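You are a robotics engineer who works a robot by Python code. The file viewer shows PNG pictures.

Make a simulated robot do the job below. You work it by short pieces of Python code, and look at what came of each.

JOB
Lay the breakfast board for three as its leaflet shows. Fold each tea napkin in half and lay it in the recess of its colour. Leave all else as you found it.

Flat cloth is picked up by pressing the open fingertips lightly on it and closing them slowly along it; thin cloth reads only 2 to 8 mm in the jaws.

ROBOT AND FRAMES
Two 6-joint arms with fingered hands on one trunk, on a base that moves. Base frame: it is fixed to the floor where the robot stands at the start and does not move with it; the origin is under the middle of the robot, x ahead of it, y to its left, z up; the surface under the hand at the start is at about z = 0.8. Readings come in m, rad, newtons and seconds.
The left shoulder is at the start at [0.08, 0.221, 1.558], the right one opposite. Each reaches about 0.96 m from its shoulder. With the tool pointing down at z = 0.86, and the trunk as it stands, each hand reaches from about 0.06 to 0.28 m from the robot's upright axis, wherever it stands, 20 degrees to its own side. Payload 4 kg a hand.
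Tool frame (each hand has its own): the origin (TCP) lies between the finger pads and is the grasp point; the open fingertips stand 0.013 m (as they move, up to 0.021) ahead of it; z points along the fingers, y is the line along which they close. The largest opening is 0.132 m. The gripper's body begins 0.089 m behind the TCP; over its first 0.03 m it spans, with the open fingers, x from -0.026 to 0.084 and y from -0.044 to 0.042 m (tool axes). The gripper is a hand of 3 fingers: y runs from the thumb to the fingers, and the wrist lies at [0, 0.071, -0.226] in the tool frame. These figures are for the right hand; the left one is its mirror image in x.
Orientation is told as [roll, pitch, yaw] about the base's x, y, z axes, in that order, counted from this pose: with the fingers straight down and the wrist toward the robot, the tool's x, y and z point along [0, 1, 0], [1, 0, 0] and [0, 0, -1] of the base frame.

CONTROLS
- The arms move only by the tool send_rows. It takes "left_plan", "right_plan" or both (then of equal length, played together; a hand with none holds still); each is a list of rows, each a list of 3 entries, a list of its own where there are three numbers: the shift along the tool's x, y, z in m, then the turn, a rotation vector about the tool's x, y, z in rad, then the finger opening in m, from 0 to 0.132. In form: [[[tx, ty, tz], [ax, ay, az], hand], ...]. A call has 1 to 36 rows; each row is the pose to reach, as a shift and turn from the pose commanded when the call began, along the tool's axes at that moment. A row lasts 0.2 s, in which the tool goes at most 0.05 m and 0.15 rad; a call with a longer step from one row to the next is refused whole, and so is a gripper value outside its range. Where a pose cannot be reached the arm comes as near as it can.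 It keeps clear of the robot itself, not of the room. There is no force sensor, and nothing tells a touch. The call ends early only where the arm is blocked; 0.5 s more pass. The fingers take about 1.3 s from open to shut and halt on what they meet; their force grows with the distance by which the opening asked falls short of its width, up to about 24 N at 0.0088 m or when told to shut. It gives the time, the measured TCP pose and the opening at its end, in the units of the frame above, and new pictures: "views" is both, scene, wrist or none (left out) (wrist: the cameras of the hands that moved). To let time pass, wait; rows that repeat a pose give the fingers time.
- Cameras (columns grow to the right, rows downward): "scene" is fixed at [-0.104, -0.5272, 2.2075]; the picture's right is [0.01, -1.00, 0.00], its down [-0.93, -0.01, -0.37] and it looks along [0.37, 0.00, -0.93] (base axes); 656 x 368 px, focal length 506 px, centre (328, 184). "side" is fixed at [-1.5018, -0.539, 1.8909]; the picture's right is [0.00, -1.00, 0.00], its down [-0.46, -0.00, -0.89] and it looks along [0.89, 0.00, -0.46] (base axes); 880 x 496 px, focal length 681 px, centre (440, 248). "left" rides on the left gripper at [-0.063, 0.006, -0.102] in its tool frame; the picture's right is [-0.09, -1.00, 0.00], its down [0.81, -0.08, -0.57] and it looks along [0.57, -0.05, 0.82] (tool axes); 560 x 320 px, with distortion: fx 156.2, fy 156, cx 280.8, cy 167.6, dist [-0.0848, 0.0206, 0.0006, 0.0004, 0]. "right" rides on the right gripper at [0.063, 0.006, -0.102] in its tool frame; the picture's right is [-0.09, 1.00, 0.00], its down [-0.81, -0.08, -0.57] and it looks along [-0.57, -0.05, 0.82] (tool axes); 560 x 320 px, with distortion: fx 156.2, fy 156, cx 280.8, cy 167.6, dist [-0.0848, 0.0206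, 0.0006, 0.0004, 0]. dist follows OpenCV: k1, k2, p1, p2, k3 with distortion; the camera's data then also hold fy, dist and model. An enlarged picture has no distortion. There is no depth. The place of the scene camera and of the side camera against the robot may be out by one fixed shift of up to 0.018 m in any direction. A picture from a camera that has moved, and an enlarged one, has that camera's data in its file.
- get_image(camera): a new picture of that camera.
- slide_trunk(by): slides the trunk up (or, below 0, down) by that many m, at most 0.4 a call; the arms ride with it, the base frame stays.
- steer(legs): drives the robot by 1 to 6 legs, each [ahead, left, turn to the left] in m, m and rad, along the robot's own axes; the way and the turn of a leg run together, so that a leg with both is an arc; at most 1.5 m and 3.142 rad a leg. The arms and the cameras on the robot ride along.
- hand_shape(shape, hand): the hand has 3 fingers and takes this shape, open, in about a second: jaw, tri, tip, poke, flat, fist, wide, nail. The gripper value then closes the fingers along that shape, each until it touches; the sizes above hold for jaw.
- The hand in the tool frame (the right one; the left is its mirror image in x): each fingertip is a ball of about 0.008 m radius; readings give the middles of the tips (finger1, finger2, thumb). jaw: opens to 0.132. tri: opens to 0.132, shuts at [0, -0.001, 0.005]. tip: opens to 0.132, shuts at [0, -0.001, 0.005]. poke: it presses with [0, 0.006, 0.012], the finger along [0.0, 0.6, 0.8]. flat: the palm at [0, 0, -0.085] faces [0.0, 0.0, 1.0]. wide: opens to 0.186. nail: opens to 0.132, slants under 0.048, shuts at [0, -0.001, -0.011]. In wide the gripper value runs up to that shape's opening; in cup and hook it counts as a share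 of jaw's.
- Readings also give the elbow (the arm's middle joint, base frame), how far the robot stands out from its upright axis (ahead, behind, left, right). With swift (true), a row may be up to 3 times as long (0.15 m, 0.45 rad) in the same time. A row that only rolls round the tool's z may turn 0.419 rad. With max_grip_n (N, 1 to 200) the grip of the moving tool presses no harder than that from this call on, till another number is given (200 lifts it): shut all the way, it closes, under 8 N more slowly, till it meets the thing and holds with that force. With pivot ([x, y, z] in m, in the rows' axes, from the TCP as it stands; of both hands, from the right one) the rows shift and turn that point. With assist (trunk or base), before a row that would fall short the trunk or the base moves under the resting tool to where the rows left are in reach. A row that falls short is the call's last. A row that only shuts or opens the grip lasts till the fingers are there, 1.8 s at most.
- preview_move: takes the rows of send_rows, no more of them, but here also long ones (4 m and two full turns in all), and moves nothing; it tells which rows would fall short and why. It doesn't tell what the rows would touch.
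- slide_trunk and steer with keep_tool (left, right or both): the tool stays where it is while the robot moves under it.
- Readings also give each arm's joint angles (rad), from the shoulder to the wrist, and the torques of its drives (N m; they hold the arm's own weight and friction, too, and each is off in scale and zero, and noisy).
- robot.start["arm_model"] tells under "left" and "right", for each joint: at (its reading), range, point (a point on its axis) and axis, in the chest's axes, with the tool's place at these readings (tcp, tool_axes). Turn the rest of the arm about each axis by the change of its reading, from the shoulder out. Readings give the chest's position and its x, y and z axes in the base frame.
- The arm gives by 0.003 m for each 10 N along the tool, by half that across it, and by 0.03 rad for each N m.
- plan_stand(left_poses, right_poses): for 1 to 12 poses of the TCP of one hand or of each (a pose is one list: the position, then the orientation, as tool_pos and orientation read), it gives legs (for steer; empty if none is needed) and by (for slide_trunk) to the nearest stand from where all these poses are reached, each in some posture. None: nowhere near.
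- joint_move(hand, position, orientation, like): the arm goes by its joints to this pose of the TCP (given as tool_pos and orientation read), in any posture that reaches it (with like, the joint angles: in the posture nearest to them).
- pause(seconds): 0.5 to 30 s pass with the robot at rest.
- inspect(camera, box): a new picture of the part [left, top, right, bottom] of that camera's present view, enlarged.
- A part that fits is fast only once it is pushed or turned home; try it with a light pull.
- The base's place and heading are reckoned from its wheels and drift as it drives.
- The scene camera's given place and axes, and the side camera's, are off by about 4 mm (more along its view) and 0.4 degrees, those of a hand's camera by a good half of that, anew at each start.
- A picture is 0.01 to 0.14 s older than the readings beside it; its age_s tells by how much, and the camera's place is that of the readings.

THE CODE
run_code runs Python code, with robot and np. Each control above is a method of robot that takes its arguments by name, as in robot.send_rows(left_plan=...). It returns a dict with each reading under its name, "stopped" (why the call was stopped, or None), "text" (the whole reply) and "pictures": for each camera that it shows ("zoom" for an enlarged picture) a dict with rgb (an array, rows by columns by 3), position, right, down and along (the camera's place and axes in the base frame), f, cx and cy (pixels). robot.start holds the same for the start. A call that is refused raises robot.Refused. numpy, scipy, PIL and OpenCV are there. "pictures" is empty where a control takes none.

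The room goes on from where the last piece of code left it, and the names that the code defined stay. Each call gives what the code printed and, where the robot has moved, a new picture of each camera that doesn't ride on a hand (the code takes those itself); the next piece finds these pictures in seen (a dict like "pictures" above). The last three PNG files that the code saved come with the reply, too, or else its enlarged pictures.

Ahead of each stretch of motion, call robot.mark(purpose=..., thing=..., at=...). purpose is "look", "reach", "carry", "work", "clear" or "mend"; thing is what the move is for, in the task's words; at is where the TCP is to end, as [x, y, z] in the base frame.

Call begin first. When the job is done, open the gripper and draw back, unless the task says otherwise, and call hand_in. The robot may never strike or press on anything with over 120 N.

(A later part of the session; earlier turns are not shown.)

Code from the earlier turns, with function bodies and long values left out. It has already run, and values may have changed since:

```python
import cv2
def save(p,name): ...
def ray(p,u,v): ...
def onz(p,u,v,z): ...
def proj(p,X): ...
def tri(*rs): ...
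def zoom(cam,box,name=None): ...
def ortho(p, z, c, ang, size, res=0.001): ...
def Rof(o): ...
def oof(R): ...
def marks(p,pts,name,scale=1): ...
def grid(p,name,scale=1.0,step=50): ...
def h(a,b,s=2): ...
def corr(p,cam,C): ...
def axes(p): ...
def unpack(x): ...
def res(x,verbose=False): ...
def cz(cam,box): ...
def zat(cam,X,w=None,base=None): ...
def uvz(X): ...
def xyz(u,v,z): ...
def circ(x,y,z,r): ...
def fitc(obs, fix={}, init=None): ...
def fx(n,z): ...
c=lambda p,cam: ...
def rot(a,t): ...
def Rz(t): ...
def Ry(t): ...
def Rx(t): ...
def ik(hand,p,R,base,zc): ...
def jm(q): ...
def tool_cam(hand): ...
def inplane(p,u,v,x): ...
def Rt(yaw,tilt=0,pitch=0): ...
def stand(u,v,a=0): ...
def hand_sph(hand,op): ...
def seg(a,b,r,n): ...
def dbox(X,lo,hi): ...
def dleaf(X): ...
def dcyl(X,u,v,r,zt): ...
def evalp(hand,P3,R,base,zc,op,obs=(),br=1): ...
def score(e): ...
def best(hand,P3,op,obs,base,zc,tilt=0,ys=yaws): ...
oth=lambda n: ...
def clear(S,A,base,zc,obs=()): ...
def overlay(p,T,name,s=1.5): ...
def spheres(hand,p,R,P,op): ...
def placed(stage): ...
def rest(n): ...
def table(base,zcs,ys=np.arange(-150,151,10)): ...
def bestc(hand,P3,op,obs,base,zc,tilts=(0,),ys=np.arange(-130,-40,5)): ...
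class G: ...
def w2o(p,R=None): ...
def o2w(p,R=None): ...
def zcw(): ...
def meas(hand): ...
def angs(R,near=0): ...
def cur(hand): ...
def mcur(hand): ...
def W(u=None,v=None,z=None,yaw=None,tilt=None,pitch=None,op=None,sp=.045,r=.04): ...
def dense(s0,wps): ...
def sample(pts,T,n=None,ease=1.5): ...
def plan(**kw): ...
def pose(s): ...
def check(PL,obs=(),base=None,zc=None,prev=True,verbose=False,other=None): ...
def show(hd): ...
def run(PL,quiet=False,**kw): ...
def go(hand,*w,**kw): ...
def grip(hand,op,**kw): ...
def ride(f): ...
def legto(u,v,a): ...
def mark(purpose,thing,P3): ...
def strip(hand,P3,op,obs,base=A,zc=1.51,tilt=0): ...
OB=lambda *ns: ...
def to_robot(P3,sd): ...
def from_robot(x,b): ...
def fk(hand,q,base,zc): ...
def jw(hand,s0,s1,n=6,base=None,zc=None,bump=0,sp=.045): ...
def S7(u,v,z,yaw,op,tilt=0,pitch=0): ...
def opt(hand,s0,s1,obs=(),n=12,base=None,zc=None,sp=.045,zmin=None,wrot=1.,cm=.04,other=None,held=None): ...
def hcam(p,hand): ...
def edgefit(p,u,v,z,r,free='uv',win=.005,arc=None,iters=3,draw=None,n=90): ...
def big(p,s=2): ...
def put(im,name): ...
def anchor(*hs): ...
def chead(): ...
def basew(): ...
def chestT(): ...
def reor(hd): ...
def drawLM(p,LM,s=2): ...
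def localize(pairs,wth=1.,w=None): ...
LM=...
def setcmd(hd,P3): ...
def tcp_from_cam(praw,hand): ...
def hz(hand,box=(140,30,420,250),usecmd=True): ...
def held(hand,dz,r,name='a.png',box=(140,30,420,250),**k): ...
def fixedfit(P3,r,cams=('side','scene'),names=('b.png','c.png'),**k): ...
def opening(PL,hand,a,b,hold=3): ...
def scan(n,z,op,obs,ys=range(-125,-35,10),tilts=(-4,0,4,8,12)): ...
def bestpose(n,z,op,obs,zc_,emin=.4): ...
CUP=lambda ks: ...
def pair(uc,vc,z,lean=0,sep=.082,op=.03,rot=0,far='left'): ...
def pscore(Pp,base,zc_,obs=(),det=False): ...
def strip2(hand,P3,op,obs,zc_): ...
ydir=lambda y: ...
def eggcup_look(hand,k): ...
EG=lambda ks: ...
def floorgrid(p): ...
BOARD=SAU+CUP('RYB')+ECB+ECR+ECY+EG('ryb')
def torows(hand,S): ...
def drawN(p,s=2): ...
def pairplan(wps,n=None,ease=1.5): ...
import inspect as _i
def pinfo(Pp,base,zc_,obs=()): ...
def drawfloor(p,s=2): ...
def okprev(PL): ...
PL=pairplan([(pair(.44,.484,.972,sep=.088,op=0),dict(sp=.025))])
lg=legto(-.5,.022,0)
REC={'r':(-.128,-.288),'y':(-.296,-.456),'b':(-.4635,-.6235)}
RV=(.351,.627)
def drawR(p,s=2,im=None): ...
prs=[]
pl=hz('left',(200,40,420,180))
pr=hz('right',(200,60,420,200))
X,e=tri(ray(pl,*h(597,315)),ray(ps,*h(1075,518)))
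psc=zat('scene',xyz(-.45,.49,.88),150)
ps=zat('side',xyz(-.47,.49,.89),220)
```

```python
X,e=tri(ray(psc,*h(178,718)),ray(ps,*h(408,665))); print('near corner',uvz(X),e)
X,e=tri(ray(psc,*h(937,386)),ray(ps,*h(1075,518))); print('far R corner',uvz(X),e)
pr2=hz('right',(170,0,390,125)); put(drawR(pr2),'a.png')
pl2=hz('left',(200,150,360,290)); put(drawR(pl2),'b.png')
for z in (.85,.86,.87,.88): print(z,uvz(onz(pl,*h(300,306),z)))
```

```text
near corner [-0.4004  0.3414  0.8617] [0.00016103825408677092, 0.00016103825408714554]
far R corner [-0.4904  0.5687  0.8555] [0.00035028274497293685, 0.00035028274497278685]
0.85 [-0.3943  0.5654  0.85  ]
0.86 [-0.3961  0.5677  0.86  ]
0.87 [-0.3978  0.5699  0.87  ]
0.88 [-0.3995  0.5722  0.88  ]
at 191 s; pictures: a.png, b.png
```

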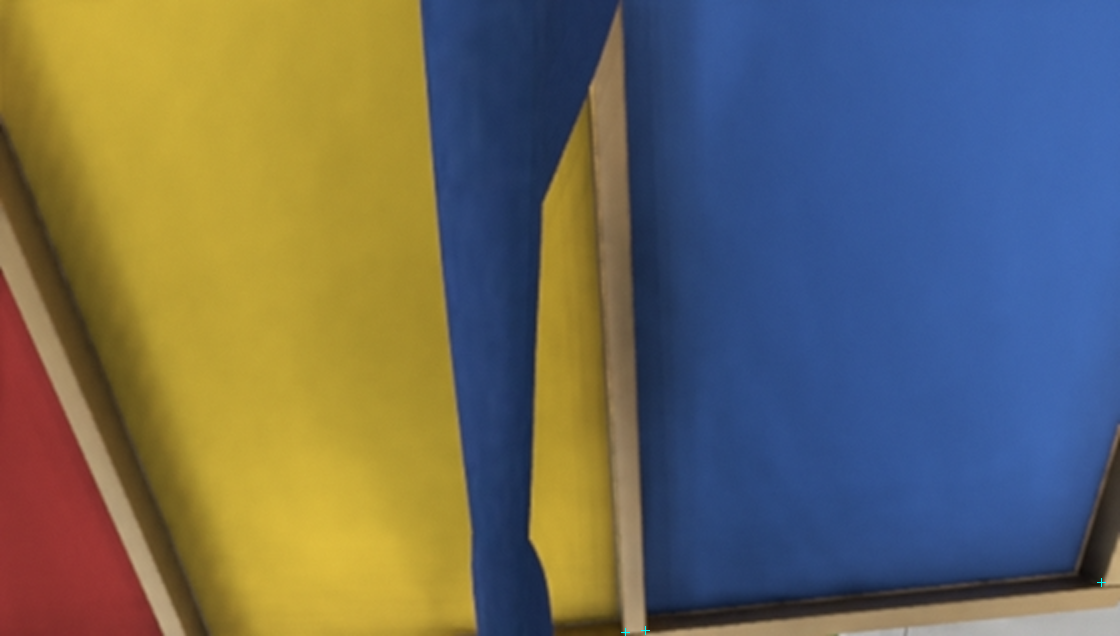

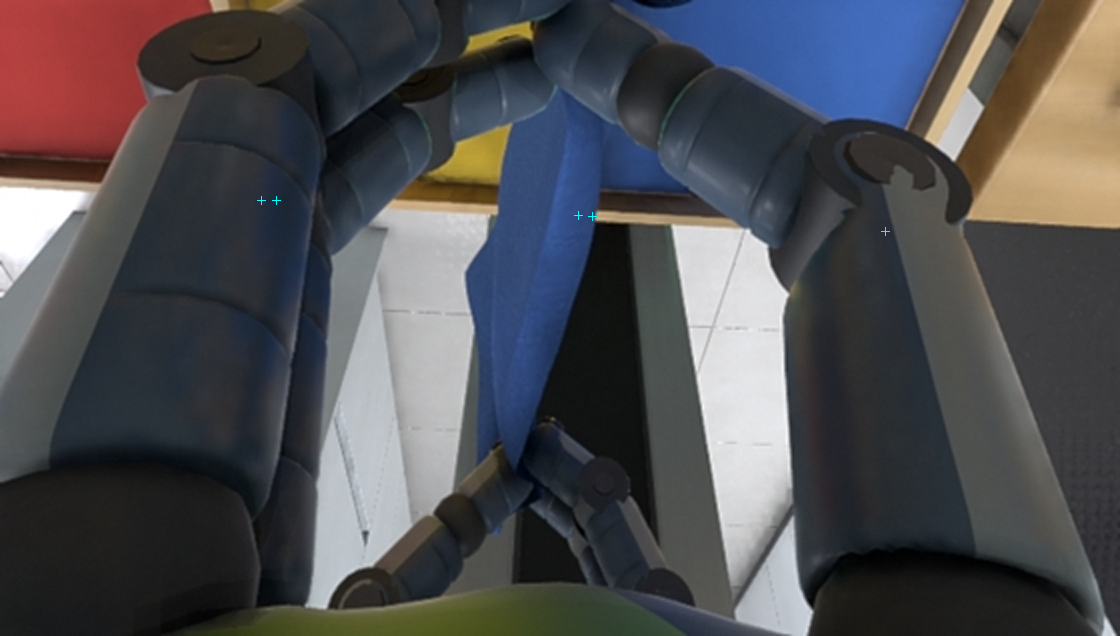

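```python
def laypath(k,vc=.487,u_end=None,start=None,sep=.088,lean=15):
    a,b=REC[k]   # a: left wall face, b: right wall face
    ue=a-.1265 if u_end is None else u_end
    P=[]
    if start is not None: P.append((pair(a+start[0],vc,start[1],0,sep=sep,op=0),dict(sp=.02,r=.015)))
    P+=[(pair(a+.062,vc,.934,2,sep=sep,op=0),dict(sp=.018,r=.02)),
        (pair(a+.0,vc,.922,6,sep=sep,op=0),dict(sp=.02,r=.03)),
        (pair(a-.055,vc,.872,12,sep=sep,op=0),dict(sp=.02,r=.03)),
        (pair(a-.095,vc,.842,lean,sep=sep,op=0),dict(sp=.016,r=.02)),
        (pair(ue,vc,.834,lean,sep=sep,op=0),dict(sp=.01,r=.02))]
    return pairplan(P)
PL=laypath('b',start=(.072,.955))
check(PL,BOARD,verbose=True)
print(BOARD)
```

```text
1 [-0.433  0.556  0.97  89.035  0.     0.     0.   ] [-0.16  0.31  1.76  0.72 -1.85  2.02] {'wall': 329, 'leaf': 337, 'table': 125, 'col': 123, 'obj': 113}
2 [-0.418  0.563  0.965 89.388  0.     0.     0.   ] [-0.13  0.31  1.73  0.72 -1.85  1.99] {'wall': 322, 'leaf': 320, 'table': 124, 'col': 126, 'obj': 107}
3 [-0.401  0.57   0.958 89.771  0.    -0.017  0.   ] [-0.09  0.32  1.7   0.73 -1.85  1.95] {'wall': 314, 'leaf': 302, 'table': 123, 'col': 129, 'obj': 99}
4 [-0.397  0.575  0.944 90.     0.    -1.037  0.   ] [-0.09  0.32  1.66  0.7  -1.83  1.92] {'wall': 310, 'leaf': 295, 'table': 121, 'col': 129, 'obj': 86}
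5 [-0.41   0.575  0.933 90.     0.    -2.513  0.   ] [-0.13  0.32  1.64  0.66 -1.79  1.93] {'wall': 309, 'leaf': 307, 'table': 119, 'col': 126, 'obj': 84}
6 [-0.429  0.575  0.929 90.     0.    -3.768  0.   ] [-0.18  0.33  1.62  0.63 -1.76  1.95] {'wall': 309, 'leaf': 324, 'table': 119, 'col': 125, 'obj': 82}
7 [-0.447  0.575  0.924 90.     0.    -5.023  0.   ] [-0.23  0.34  1.59  0.6  -1.73  1.97] {'wall': 309, 'leaf': 343, 'table': 120, 'col': 123, 'obj': 78}
8 [-0.465  0.575  0.917 90.     0.    -6.417  0.   ] [-0.27  0.35  1.55  0.56 -1.7   1.99] {'wall': 309, 'leaf': 360, 'table': 120, 'col': 122, 'obj': 77}
9 [-0.481  0.575  0.906 90.     0.    -7.914  0.   ] [-0.31  0.36  1.51  0.53 -1.66  2.  ] {'wall': 310, 'leaf': 377, 'table': 120, 'col': 121, 'obj': 80}
10 [-0.495  0.575  0.893 90.     0.    -9.457  0.   ] [-0.35  0.38  1.45  0.5  -1.62  2.01] {'wall': 309, 'leaf': 392, 'table': 120, 'col': 120, 'obj': 74}
11 [ -0.509   0.575   0.881  90.      0.    -10.911   0.   ] [-0.38  0.39  1.39  0.46 -1.58  2.02] {'wall': 309, 'leaf': 407, 'table': 120, 'col': 120, 'obj': 66}
12 [ -0.522   0.575   0.87   90.      0.    -12.167   0.   ] [-0.42  0.41  1.33  0.44 -1.54  2.03] {'wall': 309, 'leaf': 422, 'table': 121, 'col': 121, 'obj': 58}
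13 [ -0.535   0.575   0.86   90.      0.    -13.229   0.   ] [-0.45  0.43  1.27  0.42 -1.5   2.05] {'wall': 309, 'leaf': 435, 'table': 122, 'col': 121, 'obj': 53}
14 [ -0.547   0.575   0.851  90.      0.    -14.122   0.   ] [-0.47  0.45  1.21  0.4  -1.46  2.06] {'wall': 310, 'leaf': 448, 'table': 120, 'col': 123, 'obj': 43}
15 [ -0.559   0.575   0.844  90.      0.    -14.705   0.   ] [-0.49  0.48  1.16  0.39 -1.43  2.06] {'wall': 309, 'leaf': 460, 'table': 114, 'col': 124, 'obj': 34}
16 [ -0.569   0.575   0.84   90.      0.    -14.966   0.   ] [-0.51  0.5   1.12  0.38 -1.4   2.07] {'wall': 309, 'leaf': 470, 'table': 110, 'col': 125, 'obj': 29}
17 [ -0.578   0.575   0.837  90.      0.    -15.      0.   ] [-0.53  0.51  1.08  0.38 -1.38  2.08] {'wall': 309, 'leaf': 476, 'table': 107, 'col': 127, 'obj': 26}
18 [ -0.587   0.575   0.835  90.      0.    -15.      0.   ] [-0.54  0.53  1.05  0.38 -1.36  2.09] {'wall': 309, 'leaf': 480, 'table': 105, 'col': 128, 'obj': 25}
19 [ -0.59    0.575   0.834  90.      0.    -15.      0.   ] [-0.54  0.54  1.04  0.38 -1.35  2.09] {'wall': 309, 'leaf': 481, 'table': 104, 'col': 128, 'obj': 25}
left 19 rows {'wall': (309, 8), 'leaf': (295, 4), 'table': (104, 19), 'col': (120, 11), 'obj': (25, 19)} jm [1.32 1.46 0.81 2.13 0.15 0.91] |q6|min 1.35 dq 0.06
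1 [ -0.43    0.38    0.97  -90.959   0.      0.      0.   ] [-0.66  0.05  2.1   0.54 -1.67  2.42] {'wall': 505, 'leaf': 445, 'table': 164, 'col': 45, 'obj': 262}
2 [ -0.415   0.387   0.964 -90.59    0.      0.      0.   ] [-0.67  0.08  2.05  0.53 -1.64  2.41] {'wall': 497, 'leaf': 428, 'table': 159, 'col': 49, 'obj': 252}
3 [ -0.399   0.395   0.957 -90.189   0.      0.053   0.   ] [-0.69  0.11  1.99  0.52 -1.61  2.41] {'wall': 489, 'leaf': 410, 'table': 154, 'col': 53, 'obj': 243}
4 [ -0.398   0.399   0.942 -90.      0.      1.212   0.   ] [-0.68  0.1   1.95  0.55 -1.56  2.37] {'wall': 485, 'leaf': 402, 'table': 151, 'col': 51, 'obj': 231}
5 [ -0.412   0.399   0.932 -90.      0.      2.658   0.   ] [-0.64  0.06  1.97  0.58 -1.54  2.32] {'wall': 485, 'leaf': 410, 'table': 150, 'col': 47, 'obj': 224}
6 [ -0.431   0.399   0.928 -90.      0.      3.889   0.   ] [-0.59  0.02  1.99  0.62 -1.54  2.28] {'wall': 486, 'leaf': 423, 'table': 150, 'col': 45, 'obj': 222}
7 [ -0.449   0.399   0.924 -90.      0.      5.145   0.   ] [-0.53 -0.02  2.01  0.66 -1.54  2.23] {'wall': 486, 'leaf': 437, 'table': 150, 'col': 43, 'obj': 221}
8 [ -0.466   0.399   0.916 -90.      0.      6.538   0.   ] [-0.48 -0.06  2.02  0.71 -1.54  2.17] {'wall': 486, 'leaf': 449, 'table': 150, 'col': 42, 'obj': 220}
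9 [ -0.482   0.399   0.905 -90.      0.      8.03    0.   ] [-0.42 -0.09  2.02  0.75 -1.53  2.11] {'wall': 485, 'leaf': 460, 'table': 150, 'col': 41, 'obj': 213}
10 [ -0.496   0.399   0.892 -90.      0.      9.561   0.   ] [-0.37 -0.12  2.    0.8  -1.52  2.04] {'wall': 485, 'leaf': 469, 'table': 136, 'col': 40, 'obj': 206}
11 [ -0.51    0.399   0.88  -90.      0.     10.99    0.   ] [-0.31 -0.14  1.98  0.84 -1.52  1.97] {'wall': 486, 'leaf': 479, 'table': 120, 'col': 38, 'obj': 201}
12 [ -0.523   0.399   0.869 -90.      0.     12.225   0.   ] [-0.26 -0.16  1.96  0.87 -1.52  1.9 ] {'wall': 486, 'leaf': 489, 'table': 106, 'col': 37, 'obj': 197}
13 [ -0.535   0.399   0.859 -90.      0.     13.27    0.   ] [-0.21 -0.17  1.93  0.9  -1.53  1.85] {'wall': 486, 'leaf': 499, 'table': 94, 'col': 36, 'obj': 193}
14 [ -0.548   0.399   0.85  -90.      0.     14.148   0.   ] [-0.17 -0.18  1.91  0.93 -1.55  1.79] {'wall': 485, 'leaf': 509, 'table': 83, 'col': 34, 'obj': 190}
15 [ -0.559   0.399   0.844 -90.      0.     14.715   0.   ] [-0.12 -0.19  1.89  0.95 -1.56  1.75] {'wall': 486, 'leaf': 519, 'table': 75, 'col': 33, 'obj': 187}
16 [ -0.569   0.399   0.839 -90.      0.     14.968   0.   ] [-0.09 -0.19  1.88  0.96 -1.58  1.72] {'wall': 486, 'leaf': 528, 'table': 70, 'col': 32, 'obj': 186}
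17 [ -0.578   0.399   0.837 -90.      0.     15.      0.   ] [-0.06 -0.19  1.88  0.96 -1.6   1.69] {'wall': 485, 'leaf': 536, 'table': 67, 'col': 31, 'obj': 186}
18 [ -0.587   0.399   0.835 -90.      0.     15.      0.   ] [-0.03 -0.19  1.87  0.96 -1.62  1.67] {'wall': 485, 'leaf': 543, 'table': 65, 'col': 30, 'obj': 186}
19 [ -0.59    0.399   0.834 -90.      0.     15.      0.   ] [-0.02 -0.19  1.87  0.96 -1.63  1.67] {'wall': 486, 'leaf': 546, 'table': 64, 'col': 30, 'obj': 187}
right 19 rows {'wall': (485, 18), 'leaf': (402, 4), 'table': (64, 19), 'col': (30, 19), 'obj': (186, 17)} jm [1.18 0.96 0.46 1.9  0.34 0.58] |q6|min 1.52 dq 0.07
arm-arm 6 mm row 3
preview: every row is in reach
[(-0.1799, 0.6941, 0.048, 0.839), (-0.3478, 0.6941, 0.048, 0.839), (-0.5157, 0.6941, 0.048, 0.839), (-0.1798, 0.6922, 0.03, 0.883), (-0.3481, 0.6923, 0.03, 0.883), (-0.5162, 0.6949, 0.03, 0.883), (-0.5997, 0.6941, 0.024, 0.86), (-0.2638, 0.6941, 0.024, 0.86), (-0.4317, 0.6941, 0.024, 0.86), (-0.2638, 0.6941, 0.022, 0.903), (-0.4317, 0.6941, 0.022, 0.903), (-0.5997, 0.6941, 0.022, 0.903)]
at 191 s; pictures: scene, side
```

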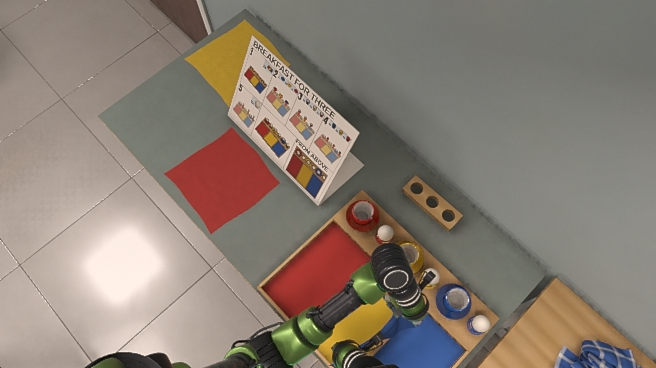

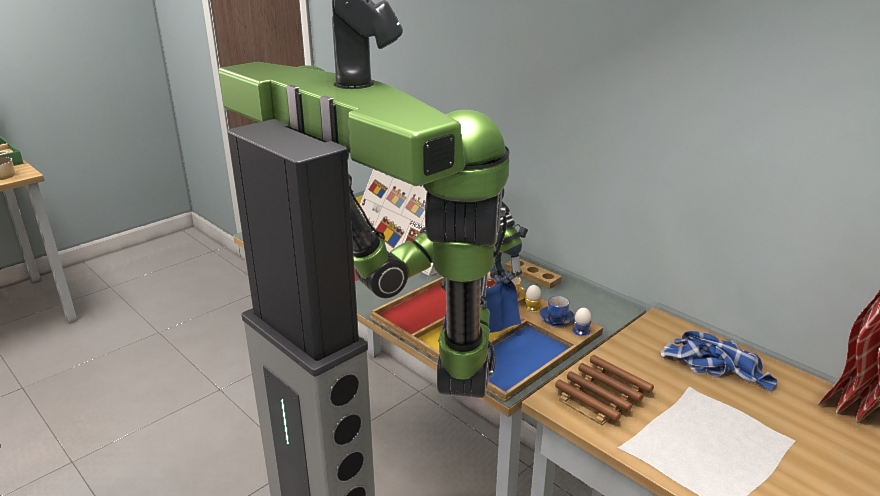

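```python
mark('carry','blue tea napkin',(-.59,.575,.834))
PL1={hd:PL[hd][:13] for hd in PL}
r=run(PL1)
pl=hz('left',(140,40,440,230)); pr=hz('right',(100,0,420,200))
put(drawR(pl),'a.png'); put(drawR(pr),'b.png')
ps=zat('side',xyz(-.53,.53,.87),220); put(drawR(ps),'c.png')
```

```text
left meas [ -0.5316   0.5739   0.861   89.7763   0.     -13.5791   0.0074] err [ 0.0034 -0.0011  0.0013 -0.2237  0.     -0.35  ] 
   tips [[-0.0117, 0.0056, 0.0016], [0.0117, 0.0087, 0.0029], [-0.0008, -0.0037, -0.0003]] q [-0.454, 0.426, 0.0, 1.285, 0.41, -1.496, 2.046] zc 1.414
right meas [ -0.5343   0.3987   0.8585 -89.8644  -0.1674  13.0635   0.0079] err [ 0.0012 -0.0003 -0.0008  0.1356 -0.1674 -0.2066] 
   tips [[0.0118, 0.0065, 0.0027], [-0.0121, 0.0068, 0.0027], [-0.0006, -0.0053, -0.0001]] q [-0.215, -0.175, 0.0, 1.927, 0.904, -1.524, 1.834] zc 1.414
at 194 s; pictures: scene, side, a.png, b.png, c.png
```

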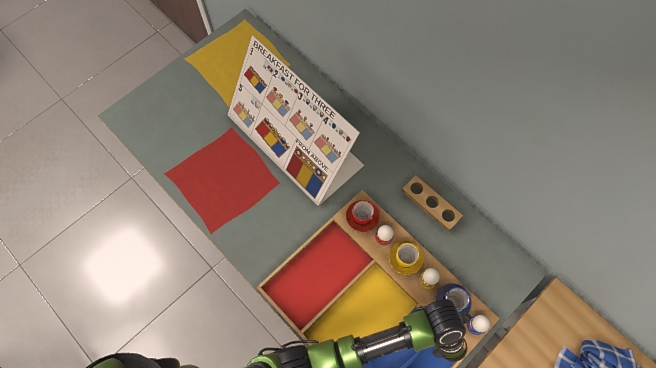

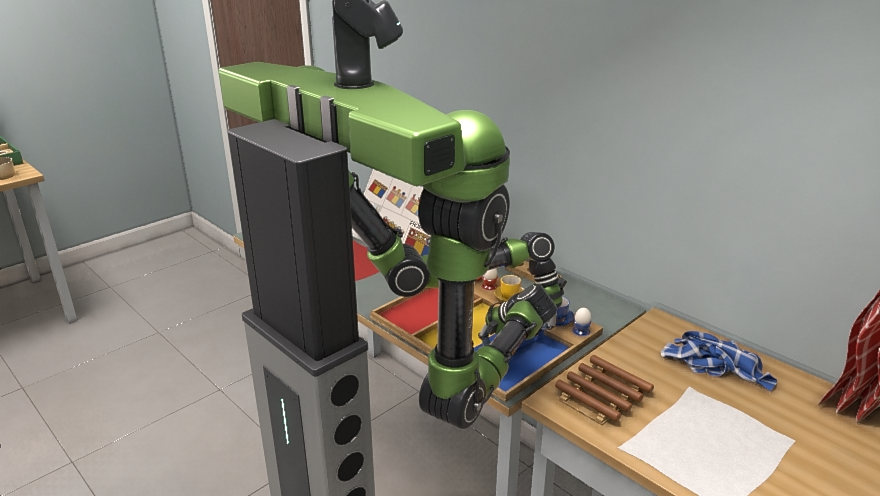

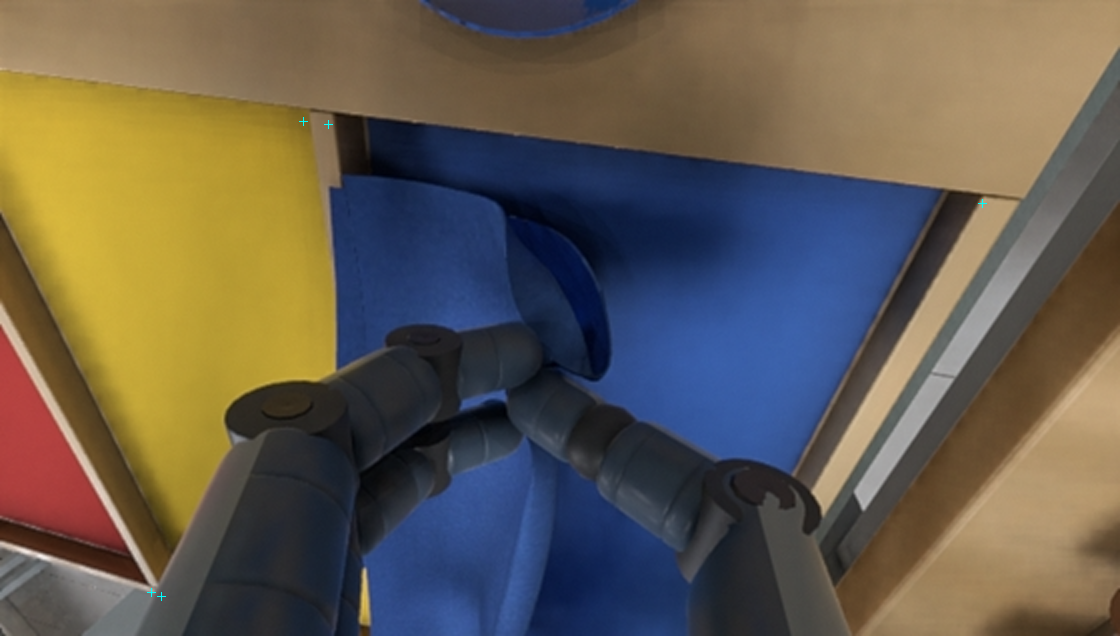

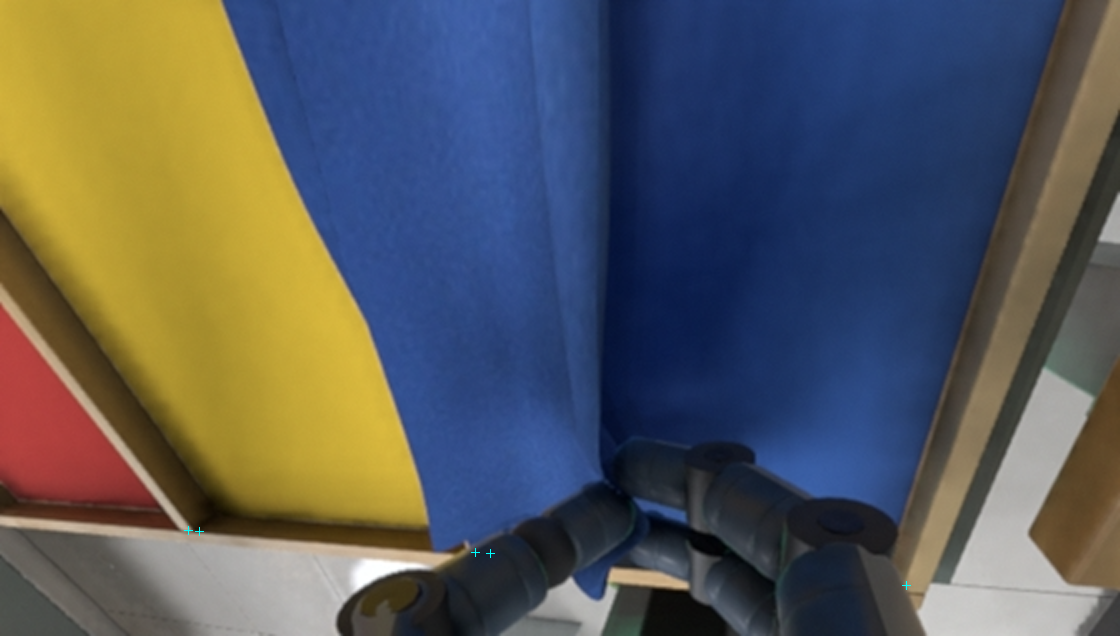

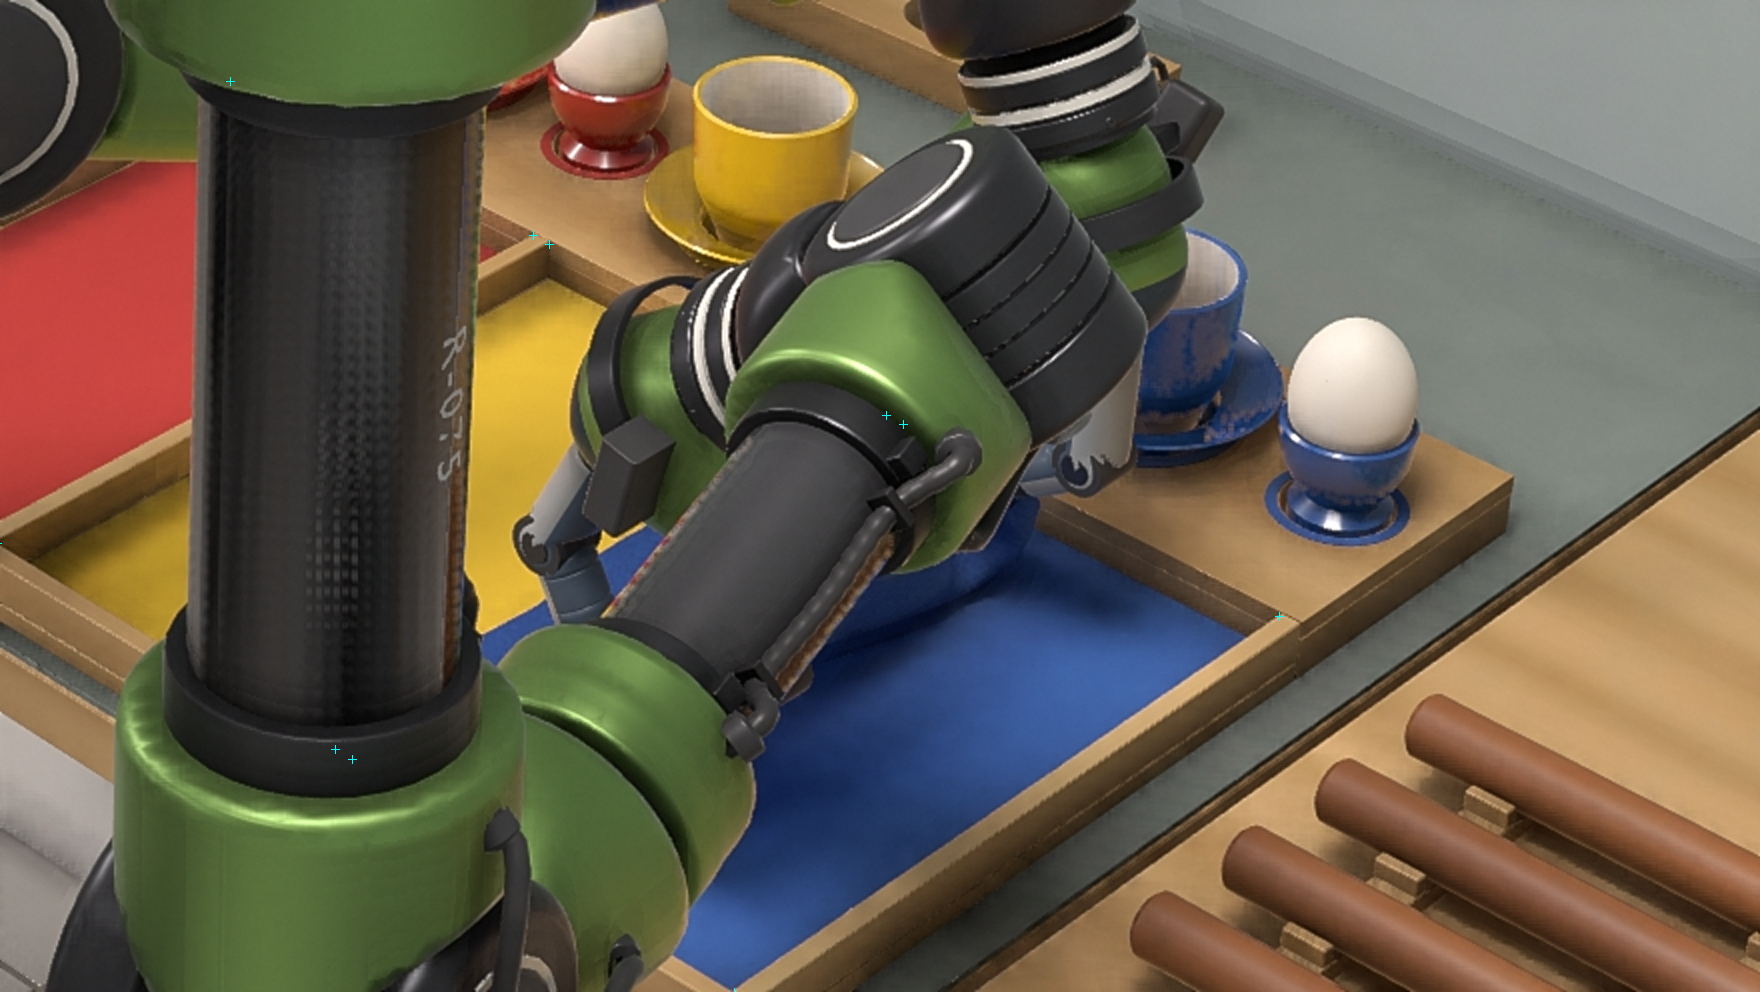

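```python
print(uvz(onz(pl,*h(342,176),.828)),uvz(onz(pl,*h(329,188),.828)),uvz(onz(pr,*h(433,551),.83)))
a,b=REC['b']
PL=pairplan([(pair(a-.098,.491,.843,15,sep=.088,op=0),dict(sp=.016,r=.02)),(pair(a-.1265,.492,.834,15,sep=.088,op=0),dict(sp=.01))])
assert okprev(PL)
r=run(PL)
pl=hz('left',(100,40,400,230)); pr=hz('right',(60,0,400,210))
put(drawR(pl),'a.png'); put(drawR(pr),'b.png')
ps=zat('side',xyz(-.55,.55,.87),180); put(drawR(ps),'c.png')
```

```text
[-0.4678  0.615   0.828 ] [-0.4632  0.6114  0.828 ] [-0.4397  0.3536  0.83  ]
left 7 rows {'wall': (304, 7), 'leaf': (439, 1), 'table': (104, 7), 'col': (122, 1), 'obj': (22, 7)} jm [1.33 1.6  0.96 2.45 0.53 0.92] |q6|min 1.33 dq 0.06
right 7 rows {'wall': (480, 7), 'leaf': (502, 1), 'table': (64, 7), 'col': (31, 7), 'obj': (182, 6)} jm [1.67 0.97 0.64 1.9  0.38 1.18] |q6|min 1.54 dq 0.04
arm-arm 29 mm row 7
preview: every row is in reach
left meas [ -0.5875   0.5768   0.8361  89.6914   0.1107 -15.0115   0.0074] err [ 0.0025 -0.0032  0.0021 -0.3086  0.1107 -0.0115] 
   tips [[-0.0117, 0.0056, 0.0016], [0.0117, 0.0087, 0.0029], [-0.0008, -0.0037, -0.0003]] q [-0.546, 0.543, 0.0, 1.025, 0.379, -1.344, 2.08] zc 1.414
right meas [ -0.588    0.4029   0.8329 -89.9162  -0.1661  14.9543   0.0079] err [ 0.002  -0.0011 -0.0011  0.0838 -0.1661 -0.0457] 
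   tips [[0.0118, 0.0065, 0.0027], [-0.0121, 0.0068, 0.0027], [-0.0006, -0.0053, -0.0001]] q [-0.026, -0.18, 0.0, 1.848, 0.958, -1.621, 1.656] zc 1.414
at 197 s; pictures: scene, side, a.png, b.png, c.png
```

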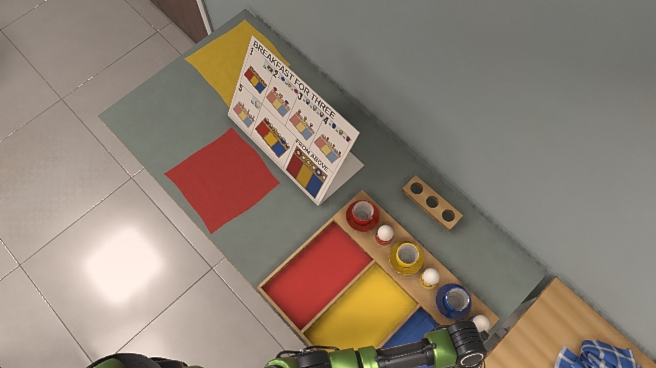

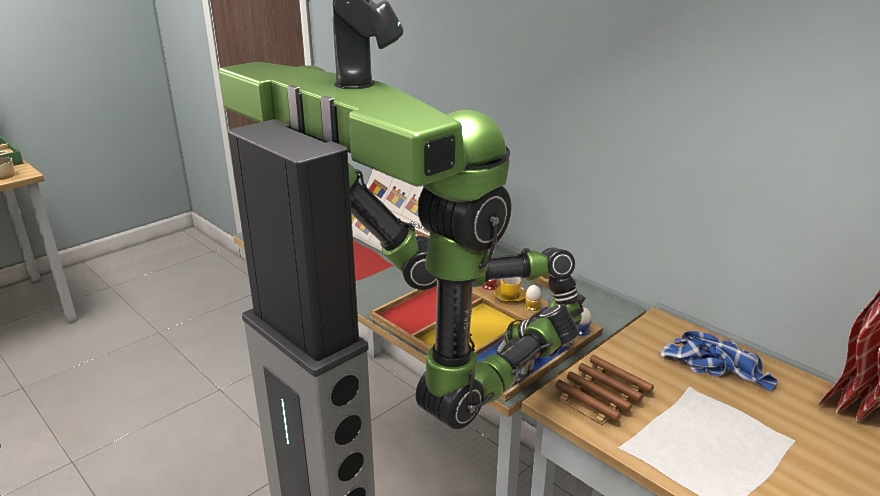

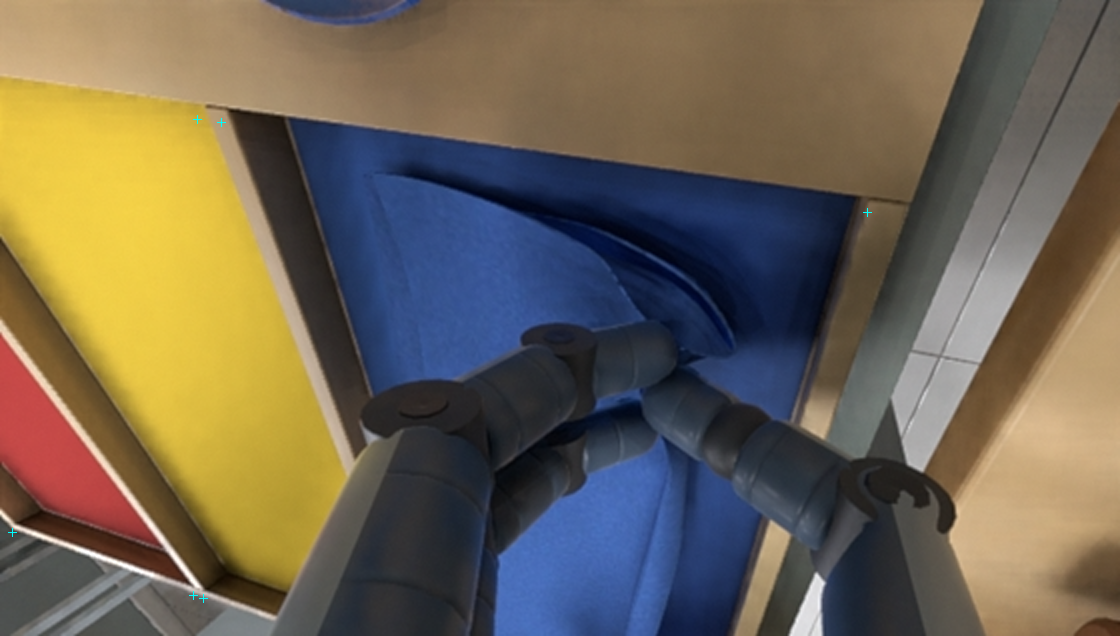

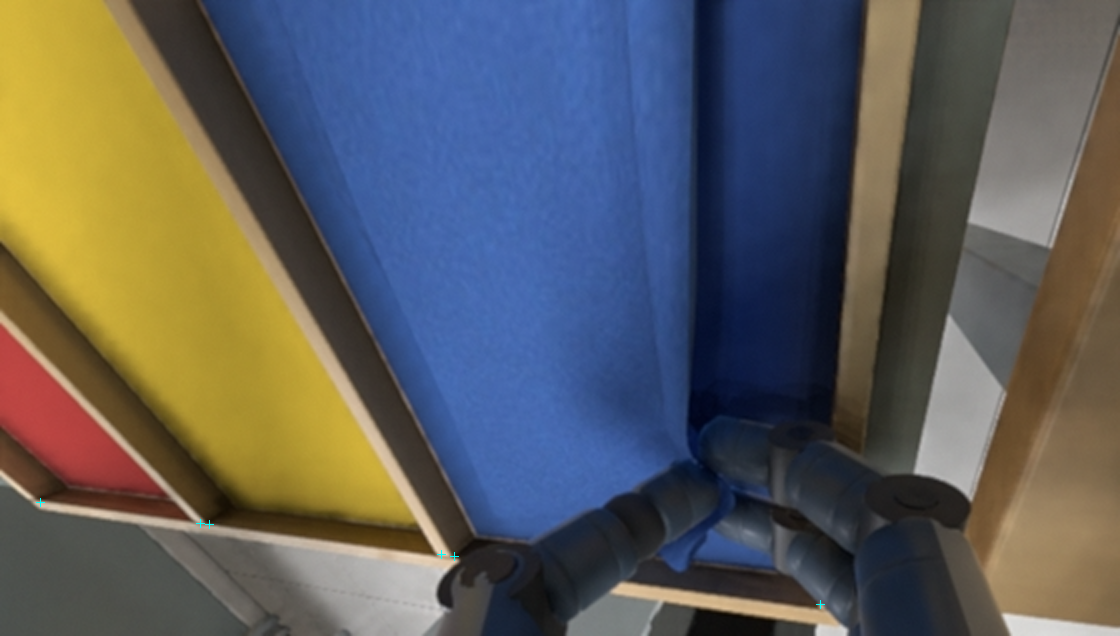

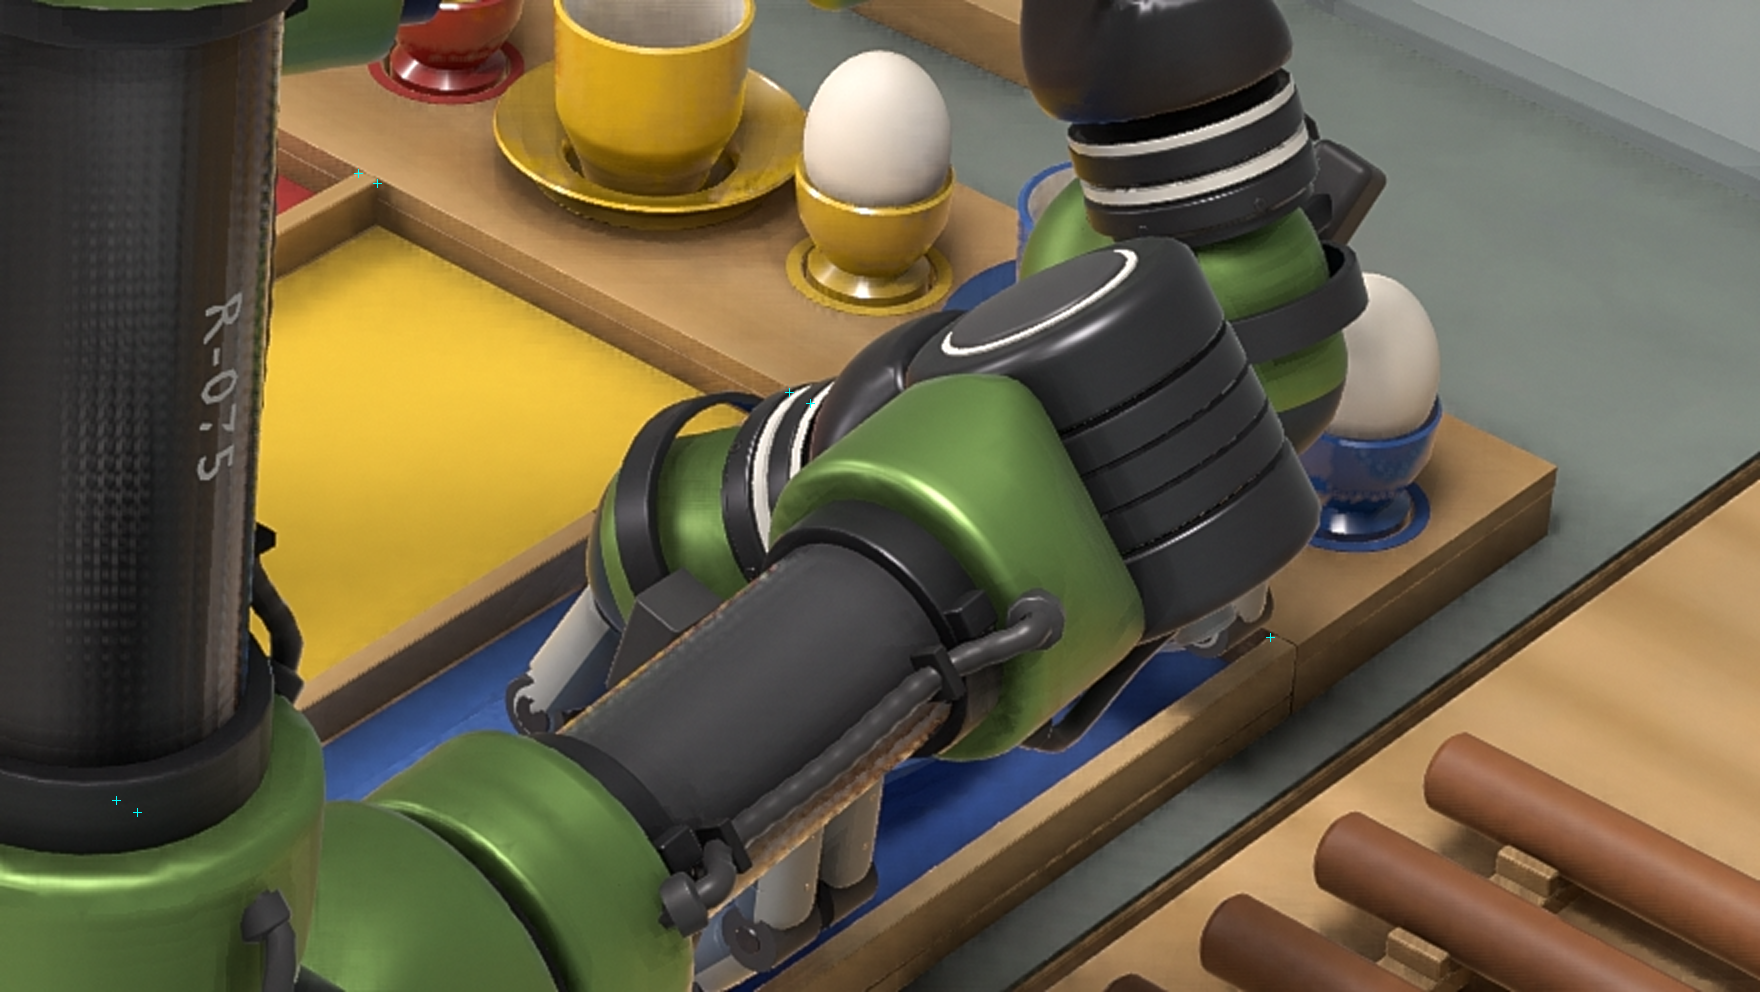

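```python
print(uvz(onz(pl,*h(375,174),.814)),uvz(onz(pr,*h(478,535),.814)))
PL=pairplan([(pair(-.592,.492,.838,15,sep=.088,op=.014),dict(sp=.003,r=.002)),
             (pair(-.594,.492,.846,15,sep=.088,op=.03),dict(sp=.005,r=.004)),
             (pair(-.600,.490,.875,12,sep=.088,op=.045),dict(sp=.015,r=.01)),
             (pair(-.585,.485,.93,4,sep=.088,op=.05),dict(sp=.03))])
check(PL,BOARD,verbose=True)
```

```text
[-0.4971  0.6179  0.814 ] [-0.4694  0.3547  0.814 ]
1 [ -0.59    0.58    0.835  90.      0.    -15.      0.003] [-0.54  0.56  1.    0.38 -1.34  2.08] {'wall': 304, 'leaf': 480, 'table': 105, 'col': 131, 'obj': 22}
2 [ -0.591   0.58    0.837  90.      0.    -15.      0.011] [-0.54  0.56  1.01  0.38 -1.34  2.08] {'wall': 305, 'leaf': 481, 'table': 107, 'col': 131, 'obj': 24}
3 [ -0.593   0.58    0.841  90.      0.    -15.      0.019] [-0.55  0.56  1.02  0.38 -1.35  2.09] {'wall': 304, 'leaf': 481, 'table': 111, 'col': 131, 'obj': 28}
4 [ -0.594   0.58    0.847  90.      0.    -14.86    0.029] [-0.55  0.56  1.03  0.38 -1.36  2.1 ] {'wall': 305, 'leaf': 481, 'table': 117, 'col': 131, 'obj': 33}
5 [ -0.597   0.579   0.859  90.      0.    -13.636   0.037] [-0.54  0.55  1.09  0.39 -1.39  2.11] {'wall': 305, 'leaf': 481, 'table': 129, 'col': 130, 'obj': 45}
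6 [ -0.599   0.578   0.874  90.      0.    -12.033   0.044] [-0.54  0.53  1.15  0.41 -1.43  2.12] {'wall': 306, 'leaf': 479, 'table': 142, 'col': 129, 'obj': 59}
7 [-0.594  0.576  0.898 90.     0.    -8.642  0.047] [-0.51  0.5   1.27  0.47 -1.48  2.12] {'wall': 309, 'leaf': 475, 'table': 140, 'col': 126, 'obj': 78}
8 [-0.587  0.574  0.921 90.     0.    -5.238  0.049] [-0.48  0.47  1.37  0.53 -1.53  2.13] {'wall': 311, 'leaf': 466, 'table': 139, 'col': 125, 'obj': 83}
9 [-0.585  0.573  0.93  90.     0.    -4.     0.05 ] [-0.47  0.47  1.4   0.55 -1.55  2.14] {'wall': 311, 'leaf': 461, 'table': 139, 'col': 125, 'obj': 86}
left 9 rows {'wall': (304, 1), 'leaf': (461, 9), 'table': (105, 1), 'col': (125, 9), 'obj': (22, 1)} jm [1.32 1.61 0.97 2.32 0.46 0.87] |q6|min 1.34 dq 0.12
1 [ -0.59    0.404   0.835 -90.      0.     15.      0.003] [-0.02 -0.18  1.86  0.96 -1.63  1.66] {'wall': 480, 'leaf': 544, 'table': 65, 'col': 31, 'obj': 182}
2 [ -0.591   0.404   0.837 -90.      0.     15.      0.011] [-0.01 -0.18  1.86  0.96 -1.64  1.67] {'wall': 480, 'leaf': 545, 'table': 67, 'col': 31, 'obj': 182}
3 [ -0.593   0.404   0.841 -90.      0.     15.      0.019] [-0.01 -0.18  1.87  0.96 -1.65  1.67] {'wall': 480, 'leaf': 547, 'table': 71, 'col': 31, 'obj': 183}
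4 [ -0.594   0.404   0.847 -90.      0.     14.86    0.029] [-0.01 -0.18  1.89  0.96 -1.66  1.68] {'wall': 481, 'leaf': 548, 'table': 77, 'col': 31, 'obj': 185}
5 [ -0.597   0.403   0.859 -90.      0.     13.636   0.037] [-0.01 -0.18  1.93  0.94 -1.69  1.72] {'wall': 481, 'leaf': 549, 'table': 92, 'col': 31, 'obj': 189}
6 [ -0.599   0.402   0.874 -90.      0.     12.033   0.044] [-0.02 -0.18  1.98  0.92 -1.71  1.77] {'wall': 482, 'leaf': 550, 'table': 110, 'col': 31, 'obj': 195}
7 [ -0.594   0.4     0.898 -90.      0.      8.642   0.047] [-0.08 -0.16  2.06  0.86 -1.74  1.86] {'wall': 485, 'leaf': 548, 'table': 141, 'col': 34, 'obj': 206}
8 [ -0.587   0.398   0.921 -90.      0.      5.238   0.049] [-0.14 -0.14  2.13  0.8  -1.78  1.96] {'wall': 487, 'leaf': 547, 'table': 164, 'col': 37, 'obj': 219}
9 [ -0.585   0.397   0.93  -90.      0.      4.      0.05 ] [-0.16 -0.13  2.15  0.78 -1.8   1.99] {'wall': 488, 'leaf': 546, 'table': 166, 'col': 38, 'obj': 224}
right 9 rows {'wall': (480, 1), 'leaf': (544, 1), 'table': (65, 1), 'col': (31, 4), 'obj': (182, 1)} jm [1.7  0.97 0.41 1.9  0.21 1.01] |q6|min 1.63 dq 0.10
arm-arm 29 mm row 5
preview: every row is in reach
at 197 s; pictures: scene, side
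```

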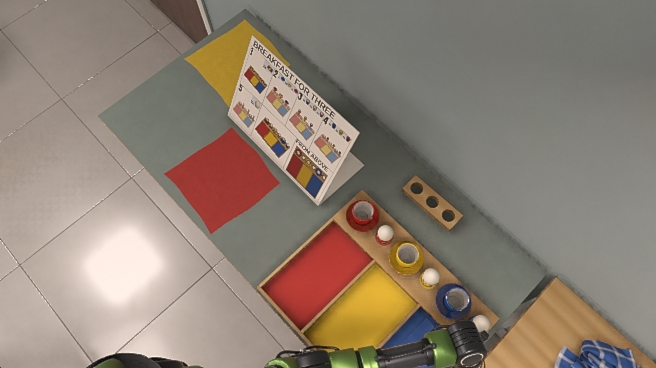

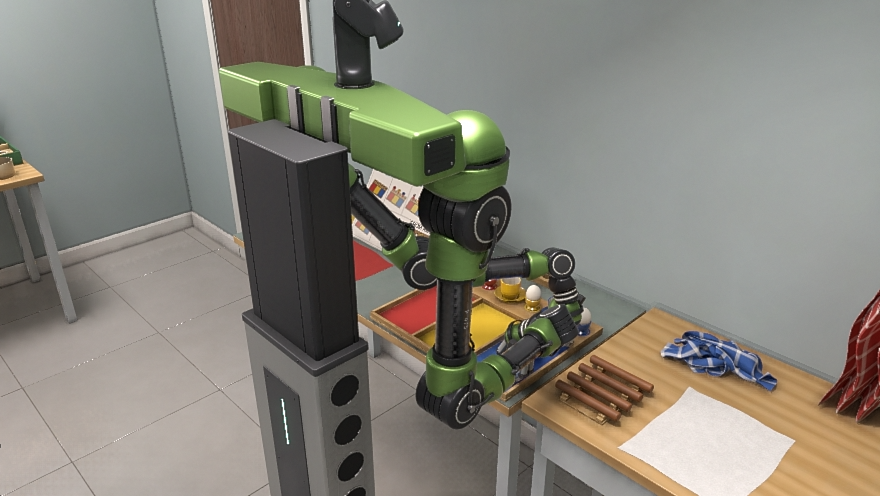

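```python
def pr_(uf,un,vc,z,lean,op,sep=.088):
    P=pair(uf,vc,z,lean,sep=sep,op=op); P['right'][0]=un; return P
PL=pairplan([(pr_(-.590,-.596,.493,.835,15,0),dict(sp=.006,r=.001))])
PLb=None
run(PL,quiet=True)
PL=pairplan([(pr_(-.591,-.596,.493,.839,15,.016),dict(sp=.003,r=.002)),
             (pr_(-.593,-.597,.493,.847,15,.03),dict(sp=.005,r=.004)),
             (pr_(-.598,-.600,.491,.875,12,.045),dict(sp=.015,r=.01)),
             (pr_(-.585,-.585,.485,.92,4,.05),dict(sp=.03))])
assert okprev(PL)
mark('clear','blue tea napkin',(-.585,.573,.92))
r=run(PL)
pl=hz('left',(140,40,400,210)); pr=hz('right',(130,0,390,170))
put(drawR(pl),'a.png'); put(drawR(pr),'b.png')
ps=zat('side',xyz(-.55,.52,.83),180); put(drawR(ps),'c.png')
```

```text
left 8 rows {'wall': (303, 1), 'leaf': (459, 8), 'table': (106, 1), 'col': (124, 8), 'obj': (23, 1)} jm [1.32 1.61 0.97 2.31 0.48 0.88] |q6|min 1.34 dq 0.13
right 8 rows {'wall': (479, 1), 'leaf': (544, 8), 'table': (66, 1), 'col': (31, 1), 'obj': (182, 1)} jm [1.7  0.98 0.43 1.9  0.23 1.03] |q6|min 1.65 dq 0.11
arm-arm 29 mm row 8
preview: every row is in reach
left meas [-0.5823  0.5714  0.921  89.5514  0.0571 -4.2972  0.0479] err [ 0.0027 -0.0016  0.001  -0.4486  0.0571 -0.2972] 
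   tips [[-0.0117, 0.0327, 0.0052], [0.0126, 0.0324, 0.0048], [0.0003, -0.0331, 0.0049]] q [-0.475, 0.456, 0.0, 1.4, 0.545, -1.538, 2.124] zc 1.414
right meas [ -0.5825   0.396    0.9199 -89.8989  -0.0571   4.2972   0.0483] err [ 0.0025 -0.001  -0.0001  0.1011 -0.0571  0.2972] 
   tips [[0.0121, 0.0332, 0.0057], [-0.0117, 0.0333, 0.0057], [-0.0005, -0.0341, 0.0033]] q [-0.168, -0.15, 0.0, 2.136, 0.778, -1.765, 1.969] zc 1.414
at 200 s; pictures: scene, side, a.png, b.png, c.png
```

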